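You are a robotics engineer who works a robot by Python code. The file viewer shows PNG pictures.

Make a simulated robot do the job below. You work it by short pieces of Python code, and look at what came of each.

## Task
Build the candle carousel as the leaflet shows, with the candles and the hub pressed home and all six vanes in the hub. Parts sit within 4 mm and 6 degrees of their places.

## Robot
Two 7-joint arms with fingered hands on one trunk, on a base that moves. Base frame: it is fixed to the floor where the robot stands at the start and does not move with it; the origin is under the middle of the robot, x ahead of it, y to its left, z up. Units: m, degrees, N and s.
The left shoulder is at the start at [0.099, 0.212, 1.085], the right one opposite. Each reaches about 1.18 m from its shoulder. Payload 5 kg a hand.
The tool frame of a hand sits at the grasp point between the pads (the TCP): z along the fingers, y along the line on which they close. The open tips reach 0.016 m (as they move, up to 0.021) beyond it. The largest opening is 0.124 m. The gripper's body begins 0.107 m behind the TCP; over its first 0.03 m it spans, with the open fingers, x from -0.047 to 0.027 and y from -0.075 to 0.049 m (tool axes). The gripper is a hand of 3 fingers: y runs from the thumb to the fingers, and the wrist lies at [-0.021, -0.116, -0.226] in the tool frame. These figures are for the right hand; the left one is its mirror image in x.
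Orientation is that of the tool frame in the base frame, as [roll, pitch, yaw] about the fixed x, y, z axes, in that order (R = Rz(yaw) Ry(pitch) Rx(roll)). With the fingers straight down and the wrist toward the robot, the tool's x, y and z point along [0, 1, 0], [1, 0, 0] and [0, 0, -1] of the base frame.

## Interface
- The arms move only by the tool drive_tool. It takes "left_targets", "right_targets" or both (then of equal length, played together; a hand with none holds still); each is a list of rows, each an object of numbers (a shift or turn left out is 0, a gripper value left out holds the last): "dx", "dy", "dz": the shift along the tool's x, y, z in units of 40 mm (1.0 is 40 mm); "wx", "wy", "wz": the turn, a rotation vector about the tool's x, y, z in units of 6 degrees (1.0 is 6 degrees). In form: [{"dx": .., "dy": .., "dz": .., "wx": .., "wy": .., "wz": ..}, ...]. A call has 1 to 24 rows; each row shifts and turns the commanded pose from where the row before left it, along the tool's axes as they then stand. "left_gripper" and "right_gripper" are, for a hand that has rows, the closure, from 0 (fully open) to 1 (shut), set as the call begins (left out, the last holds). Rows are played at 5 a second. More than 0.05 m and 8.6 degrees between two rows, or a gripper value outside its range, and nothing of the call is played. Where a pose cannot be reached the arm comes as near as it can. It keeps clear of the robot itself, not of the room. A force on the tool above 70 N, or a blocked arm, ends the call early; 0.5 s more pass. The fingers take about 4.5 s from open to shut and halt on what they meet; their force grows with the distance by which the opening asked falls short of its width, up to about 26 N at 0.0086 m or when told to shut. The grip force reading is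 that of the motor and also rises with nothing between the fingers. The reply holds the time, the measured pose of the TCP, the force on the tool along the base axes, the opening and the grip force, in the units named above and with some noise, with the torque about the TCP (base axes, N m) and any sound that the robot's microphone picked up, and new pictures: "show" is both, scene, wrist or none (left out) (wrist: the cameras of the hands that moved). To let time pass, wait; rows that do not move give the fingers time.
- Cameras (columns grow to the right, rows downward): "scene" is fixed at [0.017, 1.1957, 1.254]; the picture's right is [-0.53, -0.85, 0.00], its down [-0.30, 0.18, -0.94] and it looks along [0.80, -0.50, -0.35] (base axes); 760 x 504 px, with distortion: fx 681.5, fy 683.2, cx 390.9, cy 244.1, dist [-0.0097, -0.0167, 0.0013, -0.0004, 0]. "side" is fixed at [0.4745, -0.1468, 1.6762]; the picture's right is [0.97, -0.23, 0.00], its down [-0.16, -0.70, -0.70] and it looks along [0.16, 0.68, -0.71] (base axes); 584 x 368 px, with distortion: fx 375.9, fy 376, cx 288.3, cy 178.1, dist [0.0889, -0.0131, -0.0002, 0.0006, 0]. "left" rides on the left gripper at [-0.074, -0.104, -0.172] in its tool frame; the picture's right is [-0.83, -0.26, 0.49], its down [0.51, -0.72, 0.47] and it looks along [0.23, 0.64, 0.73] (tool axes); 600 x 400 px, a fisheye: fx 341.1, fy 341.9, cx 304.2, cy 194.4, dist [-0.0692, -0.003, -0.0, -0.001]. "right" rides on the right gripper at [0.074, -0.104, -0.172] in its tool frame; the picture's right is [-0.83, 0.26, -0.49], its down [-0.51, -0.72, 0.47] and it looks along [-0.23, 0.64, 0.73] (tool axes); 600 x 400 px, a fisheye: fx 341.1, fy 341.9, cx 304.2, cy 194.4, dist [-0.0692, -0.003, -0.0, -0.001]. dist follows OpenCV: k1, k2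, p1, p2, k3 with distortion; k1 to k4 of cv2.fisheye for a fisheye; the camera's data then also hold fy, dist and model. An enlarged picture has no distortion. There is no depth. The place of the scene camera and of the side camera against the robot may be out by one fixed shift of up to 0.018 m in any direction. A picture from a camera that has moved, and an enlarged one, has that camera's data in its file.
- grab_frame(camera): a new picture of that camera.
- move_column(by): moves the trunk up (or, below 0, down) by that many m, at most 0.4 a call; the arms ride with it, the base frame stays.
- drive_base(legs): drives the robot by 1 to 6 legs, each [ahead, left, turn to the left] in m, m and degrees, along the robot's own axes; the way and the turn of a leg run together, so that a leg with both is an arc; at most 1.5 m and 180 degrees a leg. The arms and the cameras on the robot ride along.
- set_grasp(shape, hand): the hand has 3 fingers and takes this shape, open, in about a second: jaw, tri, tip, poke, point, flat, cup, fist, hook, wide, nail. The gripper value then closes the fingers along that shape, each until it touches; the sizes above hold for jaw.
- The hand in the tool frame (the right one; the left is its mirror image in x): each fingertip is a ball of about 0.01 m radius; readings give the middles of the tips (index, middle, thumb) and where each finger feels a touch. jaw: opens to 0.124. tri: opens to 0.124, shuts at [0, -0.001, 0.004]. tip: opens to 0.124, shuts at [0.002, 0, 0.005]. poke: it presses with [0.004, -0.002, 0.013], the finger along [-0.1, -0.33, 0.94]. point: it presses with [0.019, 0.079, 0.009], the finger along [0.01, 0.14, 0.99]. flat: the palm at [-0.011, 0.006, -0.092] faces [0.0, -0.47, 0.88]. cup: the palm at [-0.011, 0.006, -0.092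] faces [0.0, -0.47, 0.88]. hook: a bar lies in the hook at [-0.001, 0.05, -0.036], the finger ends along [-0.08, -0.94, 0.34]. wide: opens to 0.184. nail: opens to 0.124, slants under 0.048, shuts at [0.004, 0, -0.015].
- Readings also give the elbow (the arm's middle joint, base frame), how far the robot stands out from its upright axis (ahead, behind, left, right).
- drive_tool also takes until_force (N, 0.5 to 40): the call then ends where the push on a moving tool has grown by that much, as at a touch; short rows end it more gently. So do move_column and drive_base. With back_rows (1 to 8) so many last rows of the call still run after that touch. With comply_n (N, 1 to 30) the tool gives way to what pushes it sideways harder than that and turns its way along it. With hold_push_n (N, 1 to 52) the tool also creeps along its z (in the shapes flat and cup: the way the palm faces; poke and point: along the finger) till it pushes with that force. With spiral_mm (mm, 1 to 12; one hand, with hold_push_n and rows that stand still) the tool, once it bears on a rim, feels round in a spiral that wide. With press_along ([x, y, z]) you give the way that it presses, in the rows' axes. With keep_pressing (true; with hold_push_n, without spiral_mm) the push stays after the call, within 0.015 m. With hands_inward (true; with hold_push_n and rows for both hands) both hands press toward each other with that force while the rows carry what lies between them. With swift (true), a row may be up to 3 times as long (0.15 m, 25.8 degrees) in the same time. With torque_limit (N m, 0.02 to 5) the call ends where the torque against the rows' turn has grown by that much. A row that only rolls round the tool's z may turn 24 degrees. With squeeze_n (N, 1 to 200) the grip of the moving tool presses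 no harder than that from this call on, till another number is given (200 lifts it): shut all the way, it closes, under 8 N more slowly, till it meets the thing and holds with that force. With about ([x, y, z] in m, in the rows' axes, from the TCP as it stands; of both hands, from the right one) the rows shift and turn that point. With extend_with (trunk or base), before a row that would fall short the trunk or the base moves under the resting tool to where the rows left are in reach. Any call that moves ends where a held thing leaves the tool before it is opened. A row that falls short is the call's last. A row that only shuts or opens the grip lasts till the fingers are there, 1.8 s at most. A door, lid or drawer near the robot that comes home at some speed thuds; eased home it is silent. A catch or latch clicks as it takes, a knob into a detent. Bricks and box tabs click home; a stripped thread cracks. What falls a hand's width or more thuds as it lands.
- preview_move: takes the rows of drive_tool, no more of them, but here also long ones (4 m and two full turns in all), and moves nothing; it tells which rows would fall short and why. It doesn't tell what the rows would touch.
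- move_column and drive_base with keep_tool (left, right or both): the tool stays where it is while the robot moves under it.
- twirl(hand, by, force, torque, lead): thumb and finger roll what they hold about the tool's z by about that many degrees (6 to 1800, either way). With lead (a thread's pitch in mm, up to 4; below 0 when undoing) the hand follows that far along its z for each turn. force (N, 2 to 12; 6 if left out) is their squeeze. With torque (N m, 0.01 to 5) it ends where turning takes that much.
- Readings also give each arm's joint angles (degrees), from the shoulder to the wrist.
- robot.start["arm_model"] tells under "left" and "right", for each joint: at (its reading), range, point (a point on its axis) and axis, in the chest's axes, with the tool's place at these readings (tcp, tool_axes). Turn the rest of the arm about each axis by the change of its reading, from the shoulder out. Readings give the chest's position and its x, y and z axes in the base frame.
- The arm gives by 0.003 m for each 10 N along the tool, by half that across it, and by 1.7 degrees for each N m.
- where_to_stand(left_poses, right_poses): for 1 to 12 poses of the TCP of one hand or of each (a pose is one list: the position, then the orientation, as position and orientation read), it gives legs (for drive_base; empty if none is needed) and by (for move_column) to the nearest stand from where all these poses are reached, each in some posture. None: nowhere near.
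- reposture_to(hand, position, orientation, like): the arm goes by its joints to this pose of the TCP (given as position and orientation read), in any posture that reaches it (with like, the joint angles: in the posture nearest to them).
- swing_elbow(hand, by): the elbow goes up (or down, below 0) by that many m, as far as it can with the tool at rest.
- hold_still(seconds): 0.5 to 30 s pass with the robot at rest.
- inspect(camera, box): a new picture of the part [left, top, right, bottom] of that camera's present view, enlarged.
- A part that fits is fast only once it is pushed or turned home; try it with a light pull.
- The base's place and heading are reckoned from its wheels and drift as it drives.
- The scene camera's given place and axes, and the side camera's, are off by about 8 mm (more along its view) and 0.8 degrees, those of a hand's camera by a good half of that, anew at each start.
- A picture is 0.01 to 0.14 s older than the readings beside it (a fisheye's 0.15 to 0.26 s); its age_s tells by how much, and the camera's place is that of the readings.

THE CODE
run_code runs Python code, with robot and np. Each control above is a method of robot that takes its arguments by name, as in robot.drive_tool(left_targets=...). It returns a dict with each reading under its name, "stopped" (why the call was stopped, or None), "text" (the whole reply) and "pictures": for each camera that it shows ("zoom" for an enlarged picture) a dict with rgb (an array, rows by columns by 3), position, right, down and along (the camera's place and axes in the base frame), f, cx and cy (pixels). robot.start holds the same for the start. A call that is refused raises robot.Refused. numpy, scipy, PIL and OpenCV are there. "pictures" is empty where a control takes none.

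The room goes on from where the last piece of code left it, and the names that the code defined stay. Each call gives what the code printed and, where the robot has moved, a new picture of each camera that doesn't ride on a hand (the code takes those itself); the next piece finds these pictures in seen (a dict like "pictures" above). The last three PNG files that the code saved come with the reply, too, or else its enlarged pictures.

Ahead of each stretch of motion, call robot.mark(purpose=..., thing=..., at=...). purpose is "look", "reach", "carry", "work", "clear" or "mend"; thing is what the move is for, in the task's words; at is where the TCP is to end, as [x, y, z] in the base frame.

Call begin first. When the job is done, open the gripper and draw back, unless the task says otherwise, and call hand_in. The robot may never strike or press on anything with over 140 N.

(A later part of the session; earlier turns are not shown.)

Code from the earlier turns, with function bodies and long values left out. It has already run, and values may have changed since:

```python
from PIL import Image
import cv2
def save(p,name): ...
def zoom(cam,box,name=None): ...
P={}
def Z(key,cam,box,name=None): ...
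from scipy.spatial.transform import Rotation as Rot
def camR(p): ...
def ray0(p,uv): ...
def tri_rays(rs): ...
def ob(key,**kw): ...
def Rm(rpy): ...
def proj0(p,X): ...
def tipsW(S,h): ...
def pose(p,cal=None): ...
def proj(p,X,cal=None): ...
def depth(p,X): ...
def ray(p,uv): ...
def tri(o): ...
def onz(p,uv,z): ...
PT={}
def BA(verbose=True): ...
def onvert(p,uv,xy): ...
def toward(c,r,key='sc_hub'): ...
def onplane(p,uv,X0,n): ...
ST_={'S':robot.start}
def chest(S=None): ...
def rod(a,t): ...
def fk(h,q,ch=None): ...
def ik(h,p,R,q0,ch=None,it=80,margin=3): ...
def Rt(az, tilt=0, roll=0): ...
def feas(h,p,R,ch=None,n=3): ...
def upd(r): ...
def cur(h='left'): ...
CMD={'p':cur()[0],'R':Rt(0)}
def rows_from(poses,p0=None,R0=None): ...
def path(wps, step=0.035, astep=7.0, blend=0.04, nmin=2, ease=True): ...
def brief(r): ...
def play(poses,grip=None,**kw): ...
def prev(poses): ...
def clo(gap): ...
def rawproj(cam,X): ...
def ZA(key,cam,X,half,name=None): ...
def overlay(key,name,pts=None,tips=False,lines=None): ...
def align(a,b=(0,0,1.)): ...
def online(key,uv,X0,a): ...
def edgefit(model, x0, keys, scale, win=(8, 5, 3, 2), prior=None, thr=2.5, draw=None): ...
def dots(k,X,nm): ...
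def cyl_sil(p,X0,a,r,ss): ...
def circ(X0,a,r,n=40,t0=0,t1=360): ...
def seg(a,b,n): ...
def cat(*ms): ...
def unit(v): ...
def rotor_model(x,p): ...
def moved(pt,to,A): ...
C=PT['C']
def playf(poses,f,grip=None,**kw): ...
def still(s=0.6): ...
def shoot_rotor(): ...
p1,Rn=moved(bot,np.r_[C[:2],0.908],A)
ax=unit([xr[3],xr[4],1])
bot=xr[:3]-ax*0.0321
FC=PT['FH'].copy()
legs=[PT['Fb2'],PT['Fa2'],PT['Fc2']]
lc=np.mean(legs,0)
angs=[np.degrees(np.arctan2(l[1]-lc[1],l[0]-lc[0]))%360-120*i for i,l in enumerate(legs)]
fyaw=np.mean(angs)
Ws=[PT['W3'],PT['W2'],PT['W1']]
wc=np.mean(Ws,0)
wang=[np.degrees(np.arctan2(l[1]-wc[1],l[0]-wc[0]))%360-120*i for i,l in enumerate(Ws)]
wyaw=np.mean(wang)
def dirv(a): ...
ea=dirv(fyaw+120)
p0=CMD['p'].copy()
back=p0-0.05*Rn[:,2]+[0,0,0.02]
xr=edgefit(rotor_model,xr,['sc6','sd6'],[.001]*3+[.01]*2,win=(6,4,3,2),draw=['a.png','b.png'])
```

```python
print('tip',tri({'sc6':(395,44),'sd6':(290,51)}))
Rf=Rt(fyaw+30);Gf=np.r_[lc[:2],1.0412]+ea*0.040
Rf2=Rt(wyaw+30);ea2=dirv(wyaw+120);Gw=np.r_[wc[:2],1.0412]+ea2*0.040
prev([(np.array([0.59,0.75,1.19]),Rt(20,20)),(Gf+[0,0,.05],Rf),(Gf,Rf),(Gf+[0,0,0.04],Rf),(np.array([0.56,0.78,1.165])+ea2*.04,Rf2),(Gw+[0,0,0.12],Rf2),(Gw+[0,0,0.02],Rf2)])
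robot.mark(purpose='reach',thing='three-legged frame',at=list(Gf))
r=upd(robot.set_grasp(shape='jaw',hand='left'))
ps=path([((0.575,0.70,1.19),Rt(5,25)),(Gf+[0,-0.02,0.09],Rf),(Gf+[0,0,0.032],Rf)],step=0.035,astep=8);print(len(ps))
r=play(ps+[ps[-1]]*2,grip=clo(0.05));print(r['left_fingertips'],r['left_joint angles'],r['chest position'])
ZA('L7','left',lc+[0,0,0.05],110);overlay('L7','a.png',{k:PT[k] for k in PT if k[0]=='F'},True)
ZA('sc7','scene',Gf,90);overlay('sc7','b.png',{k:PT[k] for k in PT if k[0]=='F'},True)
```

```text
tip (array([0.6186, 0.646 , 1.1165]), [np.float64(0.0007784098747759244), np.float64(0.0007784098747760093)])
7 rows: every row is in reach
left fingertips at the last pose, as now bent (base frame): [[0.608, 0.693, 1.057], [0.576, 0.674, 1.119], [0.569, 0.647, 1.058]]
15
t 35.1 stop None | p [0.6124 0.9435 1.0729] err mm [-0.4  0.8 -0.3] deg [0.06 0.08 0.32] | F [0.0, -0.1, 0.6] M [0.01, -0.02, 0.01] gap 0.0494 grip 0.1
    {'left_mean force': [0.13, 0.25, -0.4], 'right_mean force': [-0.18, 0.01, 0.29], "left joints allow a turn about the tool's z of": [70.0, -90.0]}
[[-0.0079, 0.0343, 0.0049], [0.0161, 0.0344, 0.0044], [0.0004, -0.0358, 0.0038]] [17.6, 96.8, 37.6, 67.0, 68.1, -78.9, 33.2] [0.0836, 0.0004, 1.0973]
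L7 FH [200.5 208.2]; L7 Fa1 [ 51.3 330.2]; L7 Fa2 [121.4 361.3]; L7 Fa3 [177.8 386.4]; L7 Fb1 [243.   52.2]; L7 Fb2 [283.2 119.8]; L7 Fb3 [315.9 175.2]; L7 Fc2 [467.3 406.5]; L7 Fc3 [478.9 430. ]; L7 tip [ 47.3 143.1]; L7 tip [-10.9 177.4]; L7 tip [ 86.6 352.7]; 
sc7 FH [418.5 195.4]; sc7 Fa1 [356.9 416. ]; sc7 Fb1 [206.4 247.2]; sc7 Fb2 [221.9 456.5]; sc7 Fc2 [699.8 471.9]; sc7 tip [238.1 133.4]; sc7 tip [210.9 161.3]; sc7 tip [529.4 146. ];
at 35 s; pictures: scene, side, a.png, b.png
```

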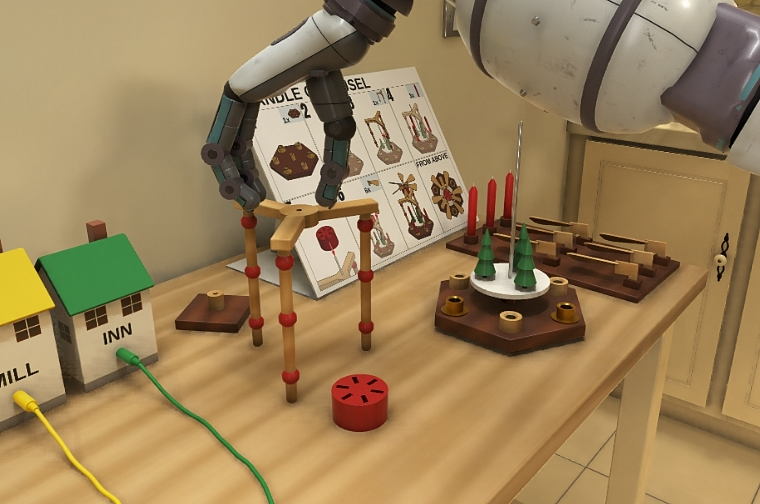

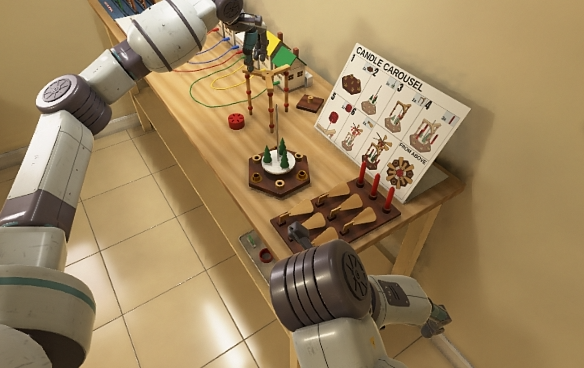

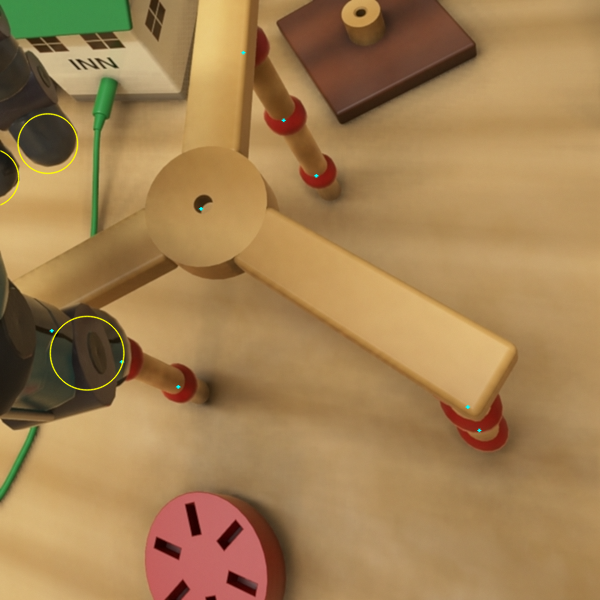

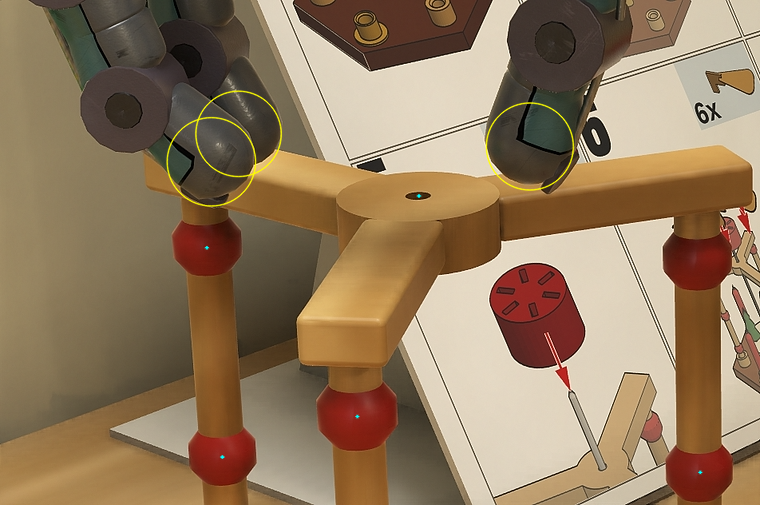

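```python
ob('L7',FH=(203.5,204),Fb2=(285,117),Fb3=(318,172),Fa3=(180,383))
g=Gf+[0,0,-0.0005]
r=play(path([(g,Rf)],step=0.016),grip=clo(0.036))
r=play([(g,Rf)]*5,grip=1.0,squeeze_n=18);print(r['left_fingertips'])
def frame_model(x,p):
    R=Rot.from_rotvec([x[3],x[4],0]).as_matrix();a=R[:,2];ms=[circ(x[:3],a,0.02,30),circ(x[:3],a,0.0034,10)]
    for i in range(3):
        e=R@dirv(x[5]+120*i)
        ms.append(cyl_sil(p,x[:3]+0.075*e,a,0.006,np.r_[np.linspace(-0.076,-0.042,8),np.linspace(-0.141,-0.10,10),np.linspace(-0.178,-0.166,4)]))
    return cat(*ms)
def shoot_frame(c):
    ZA('scF','scene',c-[0,0,0.085],165);ZA('sdF','side',c-[0,0,0.085],75)
FS=[.001]*3+[.01]*2+[1]
xf=np.r_[lc[:2],1.0431,0,0,fyaw];shoot_frame(xf[:3])
xf=edgefit(frame_model,xf,['scF','sdF'],FS,win=(5,3,2),draw=['a.png','b.png']);print(xf)
```

```text
t 36.3 stop None | p [0.6134 0.9433 1.0437] err mm [0.6 0.6 3. ] deg [0.06 0.08 0.32] | F [-0.2, 0.2, 0.4] M [-0.02, -0.03, -0.02] gap 0.0356 grip 0.1
    {"left joints allow a turn about the tool's z of": [80.0, -100.0]}
t 38.4 stop None | p [0.6136 0.9432 1.0438] err mm [0.8 0.5 3.1] deg [0.06 0.08 0.22] | F [0.4, 0.8, 0.6] M [-0.03, -0.02, 0.01] gap 0.0157 grip 18.1
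    {'left_mean force': [-0.01, -0.03, 0.14], 'left_touch': [[-0.0083, 0.0087, 0.0054], [0.0159, 0.0087, 0.0043], [0.0001, -0.0108, 0.0028]], 'right_mean force': [-0.11, 0.04, -0.07], "left joints allow a turn about the tool's z of": [80.0, -100.0]}
[[-0.0082, 0.0151, 0.005], [0.0165, 0.0161, 0.004], [0.0003, -0.0183, 0.0036]]
fit: n [161, 171] med|r| [0.25, 0.25]
[ 0.6452  0.9205  1.0434  0.0039  0.0045 24.9498]
at 38 s; pictures: scene, side, a.png, b.png
```

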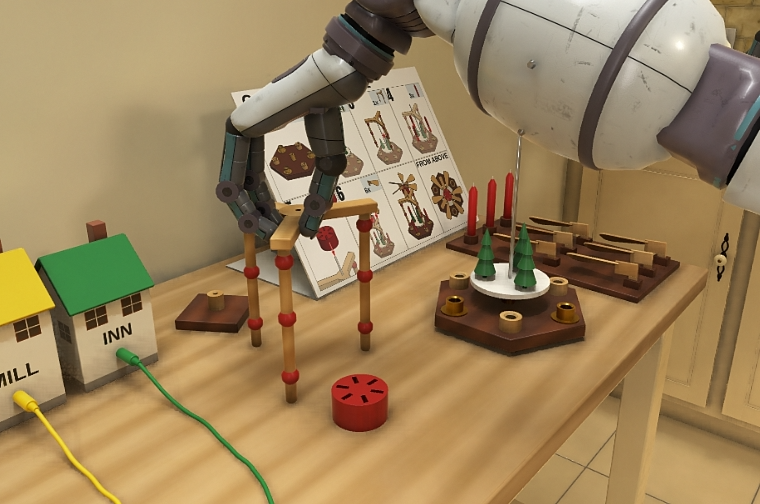

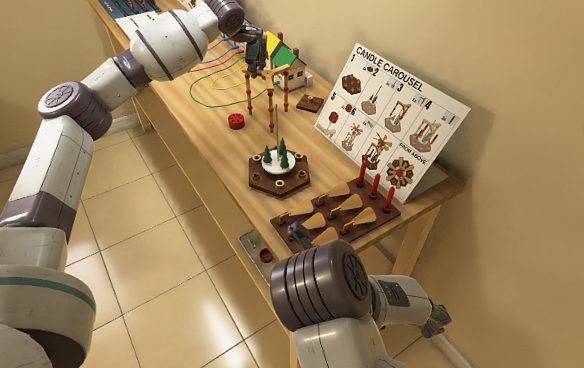

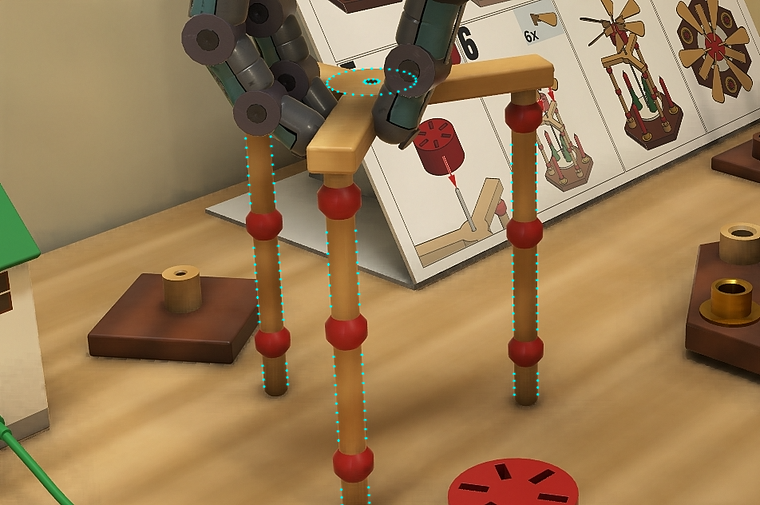

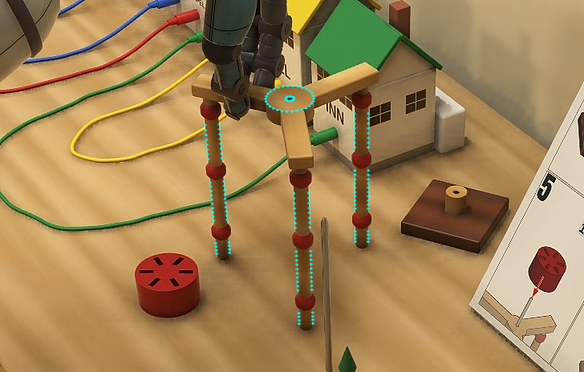

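```python
S=ST_['S'];pp,RR,pts,axs=fk('left',S['left_joint angles']);print(pp,cur()[0],pts)
Z('sd_arm','side',[0,0,330,210]);Z('sc_arm','scene',[200,0,760,370])
for k,nm in [('sd_arm','c.png')]:
    im=P[k]['rgb'].copy()
    for t,rr in [(0,.065),(0.3,.055),(0.62,.08),(1,.05)]:
        X=pts[3]+(pts[5]-pts[3])*t;uv=proj(P[k],X);cv2.circle(im,tuple(int(v) for v in uv),int(rr*P[k]['f']/depth(P[k],X)),(0,255,255),1)
    Image.fromarray(im).save(nm)
robot.mark(purpose='carry',thing='three-legged frame',at=list(Gw+[0,0,0.024]))
pb=cur()[0];g2=g+[-0.004,-0.008,0.035]
r=play(path([(g2,Rf)],step=0.012)+[(g2,Rf)]);print(r['left_fingertips'])
xf[:3]+=cur()[0]-pb;print(xf);shoot_frame(xf[:3])
xf=edgefit(frame_model,xf,['scF','sdF'],FS,win=(9,6,4,3,2),draw=['a.png','b.png']);print(xf)
```

```text
[0.6144 0.9442 1.0426] [0.6136 0.9432 1.0438] [[0.0999 0.1283 1.0854]
 [0.0999 0.2121 1.0854]
 [0.1037 0.3552 1.0963]
 [0.1466 0.6873 1.1326]
 [0.2617 0.766  1.175 ]
 [0.5308 0.8614 1.2682]
 [0.5497 0.8885 1.2243]]
t 39.9 stop None | p [0.6104 0.9349 1.0759] err mm [1.6 0.2 0.2] deg [0.12 0.16 0.22] | F [-0.5, 0.5, -0.5] M [0.01, 0.03, 0.01] gap 0.016 grip 18.2
    {'left_touch': [[-0.0075, 0.009, 0.0051], [0.0154, 0.0094, 0.0041], [-0.0004, -0.0104, 0.0037]], "left joints allow a turn about the tool's z of": [80.0, -100.0]}
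[[-0.0082, 0.0151, 0.005], [0.0165, 0.0161, 0.004], [0.0003, -0.0183, 0.0036]]
[ 0.642   0.9122  1.0755  0.0039  0.0045 24.9498]
fit: n [158, 170] med|r| [0.25, 0.25]
[ 0.6407  0.9117  1.0757  0.0234  0.0306 25.4179]
at 40 s; pictures: scene, side, c.png, a.png, b.png
```

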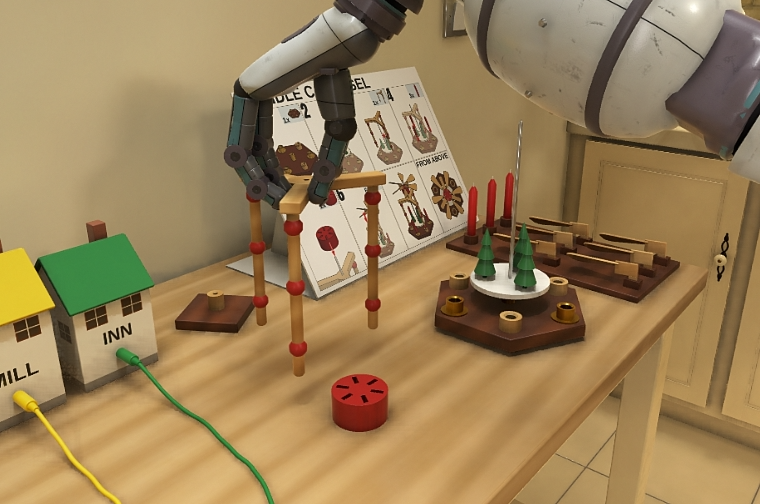

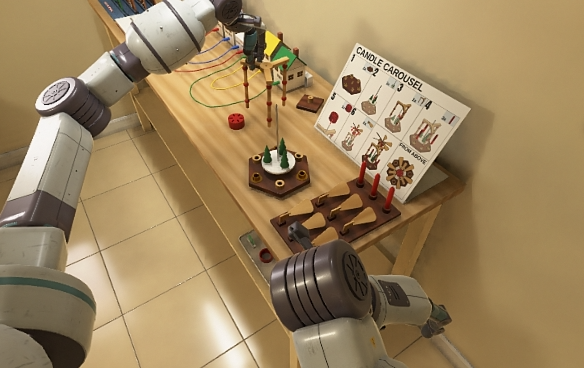

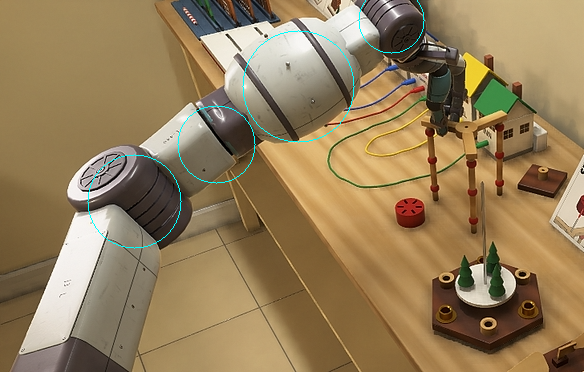

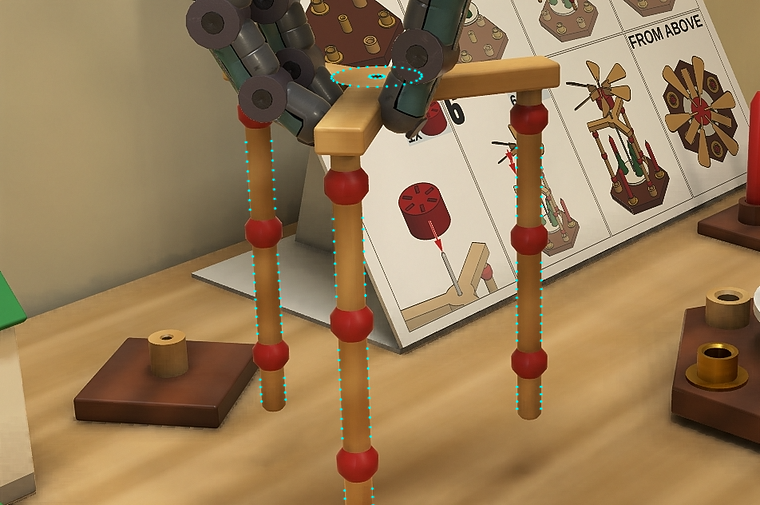

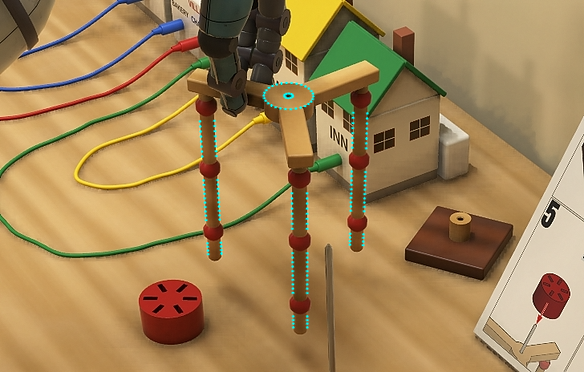

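```python
def frame_goal(xf,c,yaw):
    Rfm=Rot.from_rotvec([xf[3],xf[4],0]).as_matrix()@rod([0,0,1],np.radians(xf[5]))
    A=rod([0,0,1],np.radians(yaw))@Rfm.T
    return moved(xf[:3],c,A)
w1=frame_goal(xf,[0.60,0.85,1.16],wyaw);w2=frame_goal(xf,[0.545,0.71,1.175],wyaw);w3=frame_goal(xf,[0.612,0.651,1.165],wyaw);w4=frame_goal(xf,[wc[0],wc[1],1.143],wyaw)
ps=path([w1,w2,w3,w4],step=0.026);print(len(ps))
r=play(ps+[ps[-1]]*3);print(r['left_fingertips'])
xf=np.r_[wc[:2],1.143,0,0,wyaw];shoot_frame(xf[:3])
xf=edgefit(frame_model,xf,['scF','sdF'],FS,win=(9,6,4,3,2),draw=['a.png','b.png']);print(xf)
ZA('L8','left',xf[:3]-[0,0,0.02],60);overlay('L8','c.png',{'h':xf[:3],'st':np.r_[wc[:2],1.1165]})
```

```text
17
t 44.0 stop None | p [0.5893 0.6703 1.1436] err mm [ 0.4 -0.5  2.2] deg [-0.1   0.22 -0.03] | F [0.2, 0.0, -0.6] M [0.03, 0.0, 0.03] gap 0.0159 grip 17.9
    {'left_mean force': [0.14, 0.06, -1.09], 'left_touch': [[-0.0078, 0.0095, 0.0054], [0.016, 0.0102, 0.0042], [-0.0007, -0.0101, 0.0034]], 'right_mean force': [0.21, -0.19, -0.36], "left joints allow a turn about the tool's z of": [170.0, -140.0]}
[[-0.0082, 0.0151, 0.005], [0.0165, 0.0161, 0.004], [0.0002, -0.0178, 0.0025]]
fit: n [164, 172] med|r| [0.26, 0.25]
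[ 0.6172  0.6445  1.1448 -0.0246 -0.0036 19.3527]
L8 h [225.4 222.5]; L8 st [296.3 291.8];
at 44 s; pictures: scene, side, a.png, b.png, c.png
```

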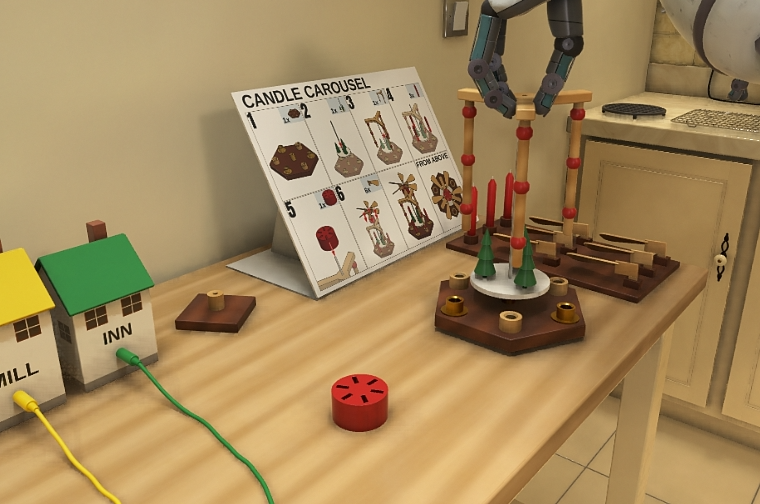

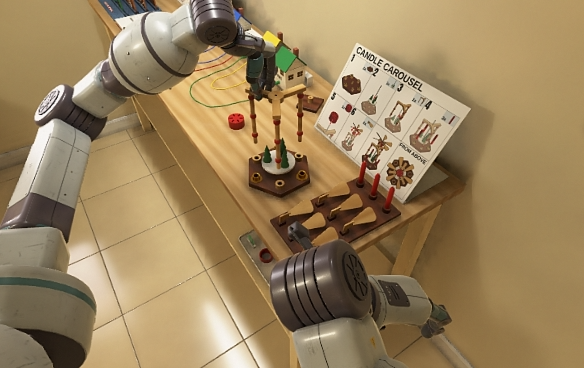

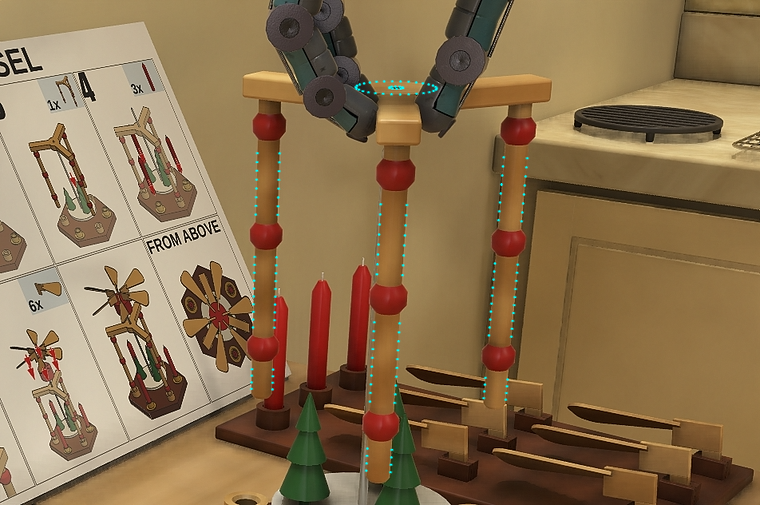

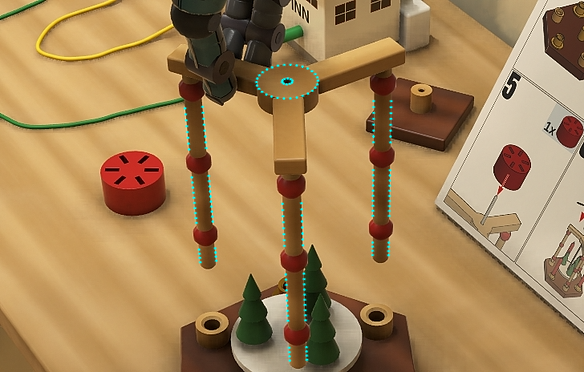

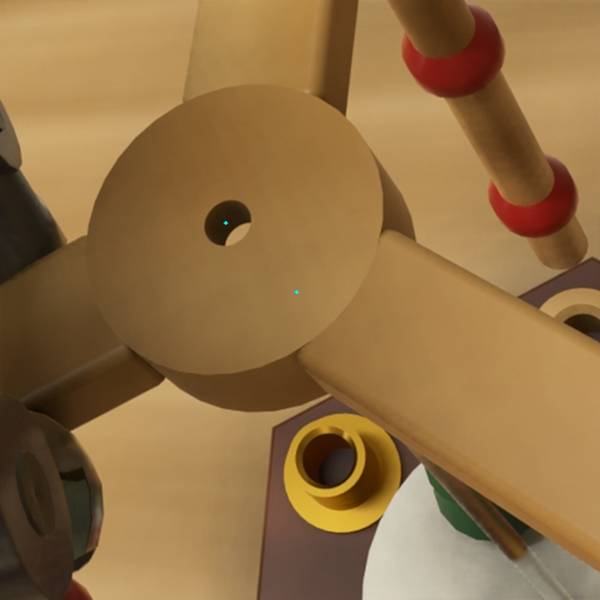

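```python
w1=frame_goal(xf,[wc[0],wc[1],1.136],wyaw);Rn=w1[1];p1=w1[0]
ps=[(p1,Rn)]+[(p1-[0,0,0.007*k],Rn) for k in range(1,8)]
r=playf(ps+[ps[-1]]*2,3.0)
xf=np.r_[wc[:2],1.087,0,0,wyaw];shoot_frame(xf[:3]-[0,0,0.012])
xf=edgefit(frame_model,xf,['scF','sdF'],FS,win=(9,6,4,3,2),draw=['a.png','b.png']);print(xf)
def leg_err(xf):
    R=Rot.from_rotvec([xf[3],xf[4],0]).as_matrix()
    for i in range(3): print(((xf[:3]+R@(0.075*dirv(xf[5]+120*i)+[0,0,-0.183])-Ws[i])*1000).round(1))
leg_err(xf)
ZA('L8','left',xf[:3]-[0,0,0.08],100,'c.png');
```

```text
t 47.0 stop None | p [0.5901 0.6705 1.0852] err mm [ 0.3 -0.6  0.8] deg [-0.01 -0.07  0.21] | F [0.0, -0.7, -1.4] M [-0.01, 0.01, -0.02] gap 0.0146 grip 18.0
    {'left_mean force': [-0.11, 0.1, -0.91], 'left_touch': [[-0.0082, 0.0098, 0.0045], [0.0156, 0.0094, 0.0045], [0.0006, -0.011, 0.0028]], 'right_mean force': [0.16, 0.09, 0.12], "left joints allow a turn about the tool's z of": [210.0, -140.0]}
fit: n [158, 170] med|r| [0.26, 0.25]
[ 0.6202  0.6462  1.0874 -0.0046 -0.0125 22.2379]
[3.  1.3 6.2]
[ 2.3 -1.2  4.5]
[ 5.4 -0.5  5.9]
at 47 s; pictures: scene, side, a.png, b.png, c.png
```

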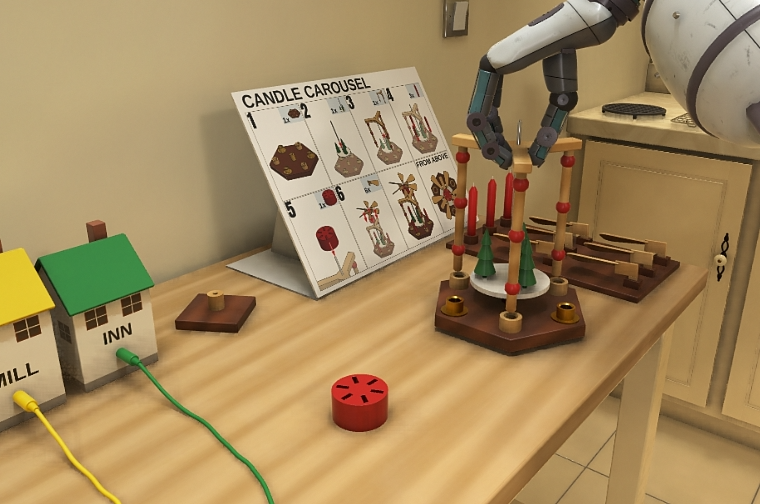

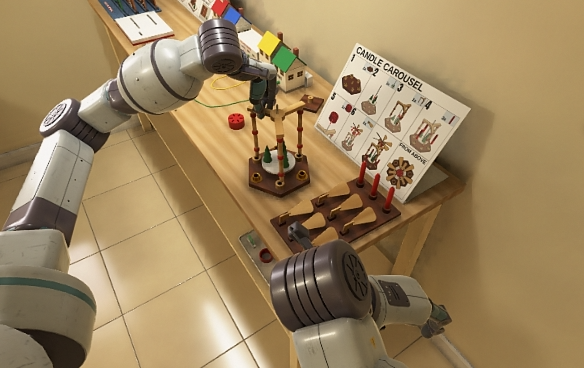

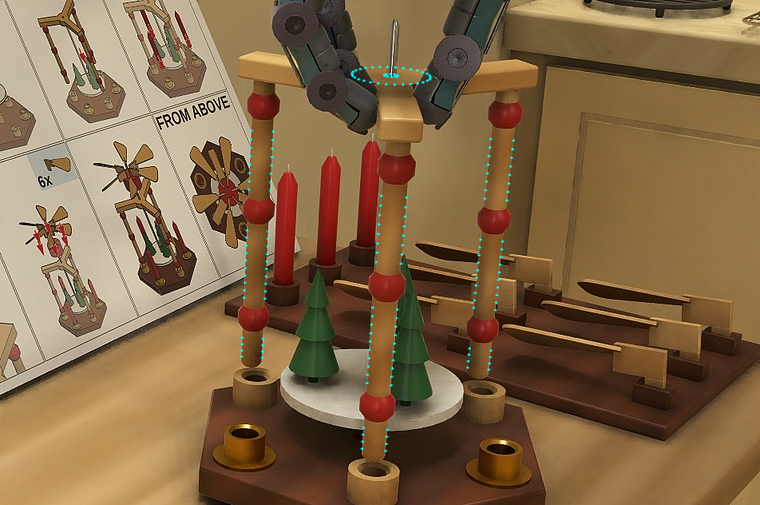

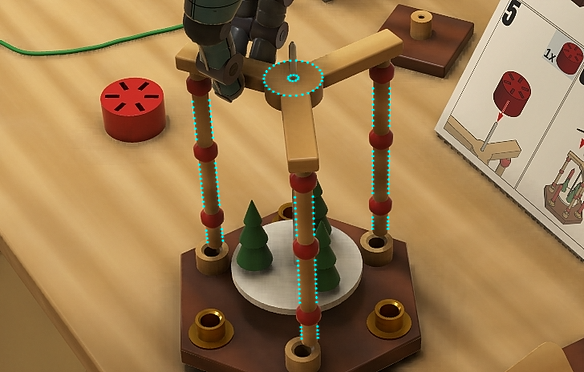

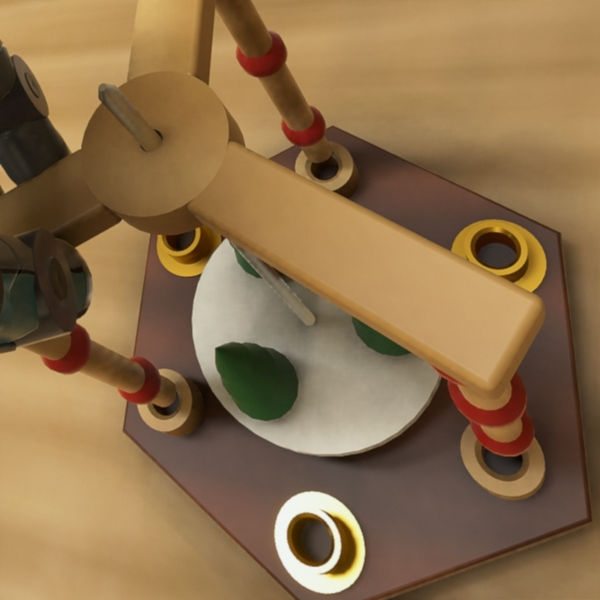

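```python
p1,Rn=frame_goal(xf,[wc[0],wc[1],1.084],wyaw+0.2)
ps=[(p1+[0,0,0.001],Rn),(p1,Rn)]+[(p1-[0,0,0.003*k],Rn) for k in range(1,9)]
r=playf(ps,4.0)
xf=np.r_[wc[:2],cur()[0][2]+0.002,0,0,wyaw];shoot_frame(xf[:3]-[0,0,0.005])
xf=edgefit(frame_model,xf,['scF','sdF'],FS,win=(9,6,4,3,2),draw=['a.png','b.png']);print(xf);leg_err(xf)
```

```text
t 49.7 stop stopped in row 10 (left hand): the force on the tool changed by as much as was asked; the commanded pose now lies on the row's line, as far along as the tool got | p [0.5896 0.6699 1.0625] err mm [ 0.6 -1.2  5. ] deg [ 0.06 -0.03  0.09] | F [-0.3, 1.4, 0.3] M [0.0, 0.02, -0.01] gap 0.016 grip 18.3
    {'left_touch': [[-0.0081, 0.0086, 0.0052], [0.0145, 0.009, 0.004], [0.0003, -0.0108, 0.0025]], "left joints allow a turn about the tool's z of": [210.0, -140.0], 'stopped in row 10 (left hand)': "the force on the tool changed by as much as was asked; the commanded pose now lies on the row's line, as far along as the tool got"}
fit: n [163, 168] med|r| [0.27, 0.25]
[ 0.6186  0.6448  1.0653  0.0009  0.0003 20.9852]
[ -0.3  -0.6 -16.6]
[ -0.6  -0.3 -16.6]
[ -0.1  -0.7 -16.4]
at 50 s; pictures: scene, side, a.png, b.png
```

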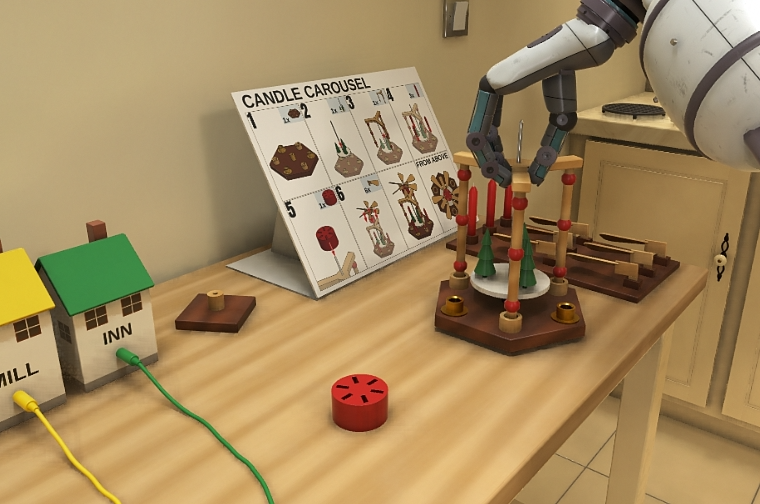

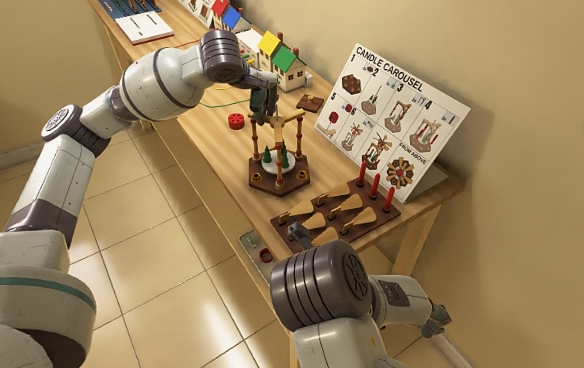

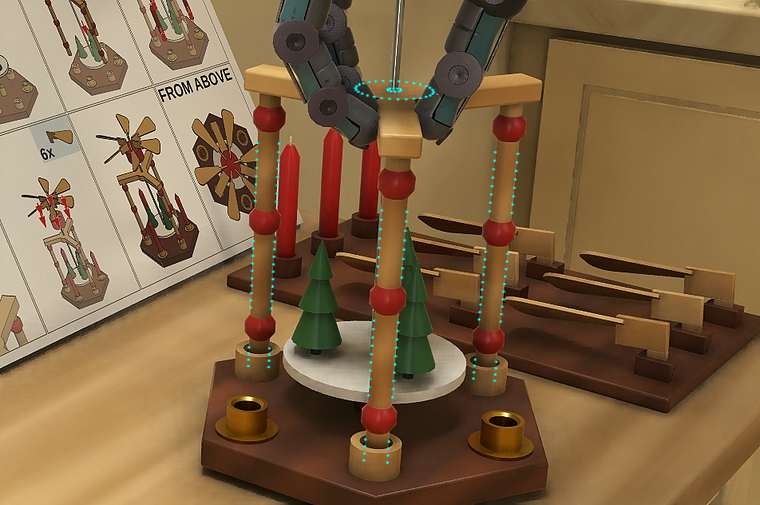

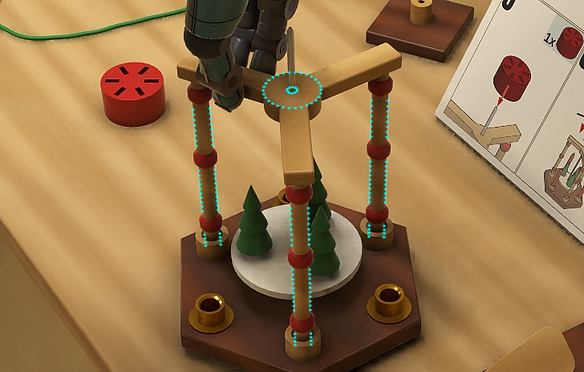

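```python
from scipy.spatial import cKDTree
CMD['p']=cur()[0];p0=CMD['p'].copy()
up=p0+[0,-0.0,0.095]
robot.mark(purpose='clear',thing='three-legged frame',at=list(up))
r=play([(p0,Rn)]*3+path([(up,Rn)],step=0.025),grip=clo(0.045),squeeze_n=200)
shoot_frame(xf[:3]);xf=edgefit(frame_model,xf,['scF','sdF'],FS,win=(4,3,2));print(xf);leg_err(xf)
def line_pts(a,b,r,ds=0.005):
    n=int(np.linalg.norm(np.array(b)-a)/ds)+2;return np.c_[np.linspace(a,b,n),np.full(n,r)]
OB={}
cc=np.r_[wc[:2],0]
OB['frame']=np.vstack([line_pts(cc+[0,0,1.059],cc+dirv(wyaw+120*i)*0.08+[0,0,1.059],0.012) for i in range(3)]+[line_pts(cc+dirv(wyaw+120*i)*0.075+[0,0,0.88],cc+dirv(wyaw+120*i)*0.075+[0,0,1.05],0.01) for i in range(3)]+[[np.r_[wc[:2],1.057,0.022]]])
OB['shaft']=line_pts(cc+[0,0,0.9],cc+[0,0,1.1165],0.003)
OB['trees']=np.vstack([[np.r_[(cc+dirv(a)*0.032)[:2],z,rr]] for a in range(0,360,15) for z,rr in[(0.93,.014),(0.95,.009),(0.975,.005)]])
LF=np.array([[0.795,0.8345,0.86],[0.9368,0.4524,0.86],[0.925,0.8904,1.1262],[1.0732,0.4986,1.1263]])
OB['leaflet']=np.vstack([line_pts(LF[0]+(LF[2]-LF[0])*t,LF[1]+(LF[3]-LF[1])*t,0.002,0.01) for t in np.linspace(0,1,30)])
for k in ['K1','K2','K3']: OB[k]=line_pts(np.r_[PT[k][:2],0.88],np.r_[PT[k][:2],0.963],0.007)
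U=dirv(18.8);V=dirv(108.8)
for i in range(1,7): OB[f'V{i}']=np.vstack([line_pts(PT[f'V{i}a']-[0,0,0.003],PT[f'V{i}a']+U*0.10+V*s*0.02+[0,0,-0.012+s*0.011],0.003) for s in(-1,0,1)])
def hand_sph(g,shape='tip'):
    L=[(0,-g/2-.01,.004,.010),(0,-g/2-.02,-.02,.014),(0,-.035-g/4,-.055,.018),(0,-.045,-.09,.024),(-.002,g/2+.01,.005,.010),(-.003,g/2+.028,-.01,.014),(-.005,.042+g/3,-.035,.015),(-.008,.042+g/6,-.06,.014),(-.01,.04,-.085,.018),(.02,.04,-.085,.018),(.018,.03,-.045,.016),(.016,.005,-.045,.014),
       (0,.02,-.11,.033),(.005,-.02,-.13,.036),(.01,-.055,-.155,.036),(.02,-.083,-.182,.042),(.021,-.116,-.226,.06),(-.08,-.112,-.183,.025),(-.045,-.08,-.165,.015)]
    return np.array(L)
def clear(poses,g=0.03,skip=(),held=None,q=None,verbose=True):
    q=np.array(ST_['S']['left_joint angles'] if q is None else q);H=hand_sph(g);out={}
    if held is not None:H=np.vstack([H,held])
    for i,(p,R) in enumerate(poses):
        q,ok=ik('left',p,R,q);pts=fk('left',q)[2]
        A=np.array([np.r_[pts[3]+(pts[5]-pts[3])*t,rr] for t,rr in[(0,.075),(.3,.06),(.5,.075),(.62,.082),(.75,.07),(.88,.05)]])
        Sp=np.vstack([np.c_[p+H[:,:3]@R.T,H[:,3]],A])
        for k,o in OB.items():
            if k in skip: continue
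            d=np.linalg.norm(Sp[:,None,:3]-o[None,:,:3],axis=-1)-Sp[:,None,3]-o[None,:,3];j=d.min(1).argmin()
            if k not in out or d.min()<out[k][0]: out[k]=(d.min(),i,int(j))
        if not ok: print('ik?',i)
    print({k:(round(float(v[0])*1000),v[1],v[2]) for k,v in out.items() if v[0]<0.06},'q',q.round(0),'elbow',pts[3].round(2));return q
TPc=np.array([-0.0015,-0.0008,0.0045])
Rk=Rt(25,30);Gk=np.r_[PT['K1'][:2],0.944]-Rk@TPc
ps=path([((0.72,0.58,1.17),Rt(40,12)),(Gk-0.07*Rk[:,2]+[0,0,0.03],Rk),(Gk-0.035*Rk[:,2],Rk)]);q=clear(ps+[(Gk,Rk)]);prev(ps)
for az in (35,50,65):
    Rb=Rt(az,30);Gb=np.r_[PT['B1'][:2],0.956]-Rb@TPc;clear([(Gb+[0,0,0.04],Rb),(Gb,Rb)],q=q)
```

```text
t 53.2 stop None | p [0.5914 0.6716 1.1591] err mm [1.8 1.7 1.6] deg [ 0.22 -0.16 -0.01] | F [-1.0, -1.3, 0.4] M [0.01, -0.01, -0.01] gap 0.0449 grip 0.0
    {"left joints allow a turn about the tool's z of": [160.0, -130.0]}
fit: n [167, 168] med|r| [0.27, 0.25]
[ 0.6186  0.6448  1.0652  0.0005  0.     21.0768]
[ -0.4  -0.6 -16.7]
[ -0.7  -0.5 -16.7]
[ -0.   -0.7 -16.5]
{'shaft': (32, 1, 0), 'leaflet': (45, 14, 5), 'K1': (7, 14, 0), 'K2': (28, 13, 0), 'V4': (39, 14, 0), 'V5': (45, 14, 0)} q [-14. 132.  37.  89.  69. -73.  56.] elbow [0.38 0.55 1.28]
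14 rows: every row is in reach
left fingertips at the last pose, as now bent (base frame): [[0.881, 0.528, 0.971], [0.871, 0.548, 0.983], [0.818, 0.506, 0.977]]
{'frame': (27, 1, 1), 'trees': (23, 1, 0)} q [  3. 115.  29. 108.  63. -87.  61.] elbow [0.25 0.64 1.25]
{'frame': (30, 1, 5), 'trees': (30, 1, 0)} q [ -1. 121.  30. 103.  69. -94.  72.] elbow [0.28 0.61 1.27]
{'frame': (19, 1, 5), 'trees': (26, 1, 4)} q [  -5.  125.   32.   96.   76. -100.   81.] elbow [0.31 0.6  1.28]
at 53 s; pictures: scene, side, 205_zoom.png, 207_zoom.png
```

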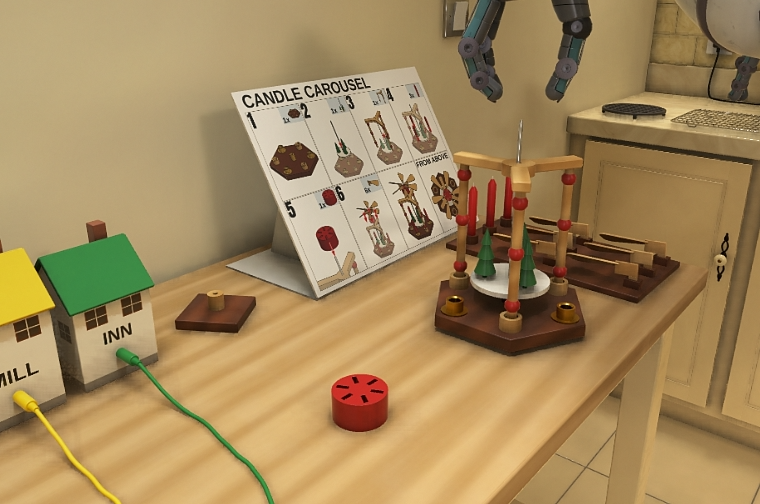

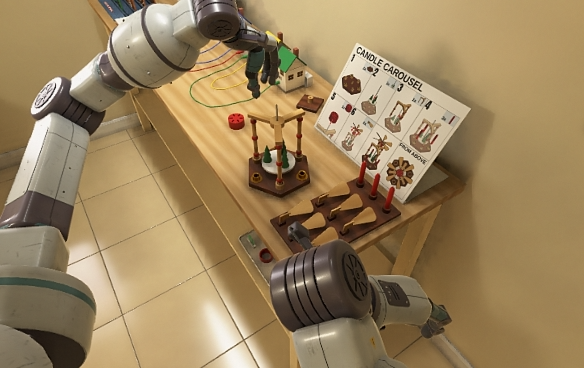

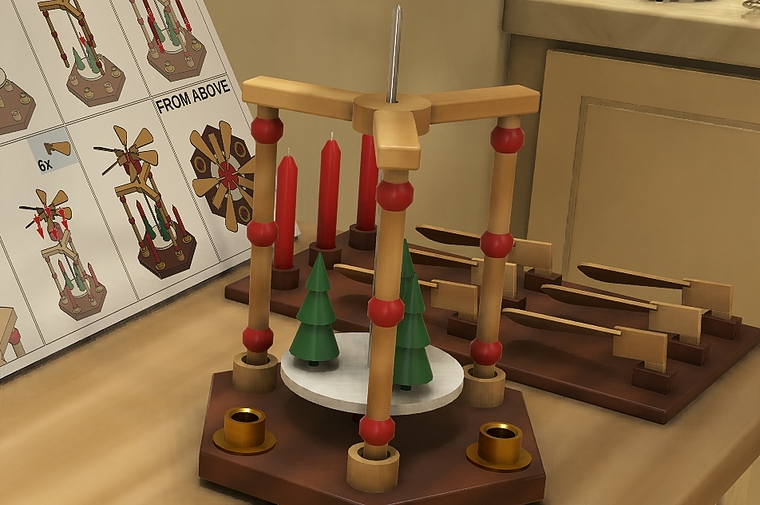

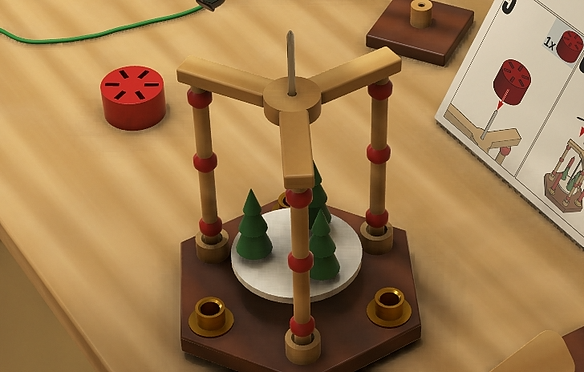

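```python
def candle_model(x,p,r=0.007):
    a=unit([x[3],x[4],1]);return cyl_sil(p,x[:3],a,r,np.linspace(*CR,40))
CR=(0.02,0.083)
KX={}
ZA('scK','scene',PT['K2']-[0,0,.045],65);ZA('sdK','side',PT['K2']-[0,0,.045],55)
for k in ['K1','K2','K3']:
    x=edgefit(lambda x,p:candle_model(x,p,x[5]),np.r_[PT[k][:2],0.870,0,0,0.007],['scK','sdK'],[.001]*3+[.01]*2+[.001],win=(5,3,2),prior=[1,1,1e-5,1,1,1]);KX[k]=x;print(k,x)
Rk=Rt(25,30);kp=KX['K1'][:3]+0.074*np.r_[KX['K1'][3:5],1];Gk=kp-Rk@TPc
robot.mark(purpose='reach',thing='candle',at=list(Gk))
r=upd(robot.set_grasp(shape='tip',hand='left'))
ps=path([((0.72,0.58,1.17),Rt(40,12)),(Gk-0.07*Rk[:,2]+[0,0,0.03],Rk),(Gk-0.035*Rk[:,2],Rk)])
r=play(ps+[ps[-1]],grip=clo(0.036));print(r['left_fingertips'],r['left_joint angles'],r['left_elbow'])
ZA('L9','left',kp,80);overlay('L9','a.png',{k:PT[k] for k in PT if k[0] in 'KVT'},True)
ZA('sc9','scene',kp,70);overlay('sc9','b.png',{k:PT[k] for k in PT if k[0] in 'K'},True)
```

```text
fit: n [75, 80] med|r| [0.24, 0.25]
K1 [ 0.8404  0.5351  0.87    0.0035 -0.0018  0.0069]
fit: n [80, 80] med|r| [0.23, 0.24]
K2 [ 0.8581  0.4821  0.87    0.0049 -0.0038  0.0069]
fit: n [73, 80] med|r| [0.21, 0.19]
K3 [ 0.8763  0.4288  0.87    0.0027 -0.0011  0.0069]
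t 57.5 stop None | p [0.8513 0.5185 0.9796] err mm [ 2.2 -0.   0.6] deg [-0.18 -0.08  0.1 ] | F [-0.2, 0.1, 0.5] M [-0.02, -0.01, -0.01] gap 0.0359 grip 0.1
    {"left joints allow a turn about the tool's z of": [120.0, -70.0]}
[[-0.001, 0.0268, 0.0041], [0.0131, -0.0039, -0.0564], [0.0009, -0.0299, 0.0025]] [-13.5, 134.0, 39.8, 87.3, 70.9, -74.9, 53.4] [0.3837, 0.5378, 1.2856]
L9 K1 [204.3 266.1]; L9 K2 [364.4 124.7]; L9 T1 [420.9 217. ]; L9 tip [165.5  90.9]; L9 tip [-67.5 135.8]; L9 tip [233.1 346.1]; 
sc9 K1 [389.1 185.8]; sc9 K2 [492.2 147.6]; sc9 K3 [587.5 112. ]; sc9 tip [328.7 124.6]; sc9 tip [458.5 -69.9]; sc9 tip [500.2 145.9];
at 57 s; pictures: scene, side, a.png, b.png
```

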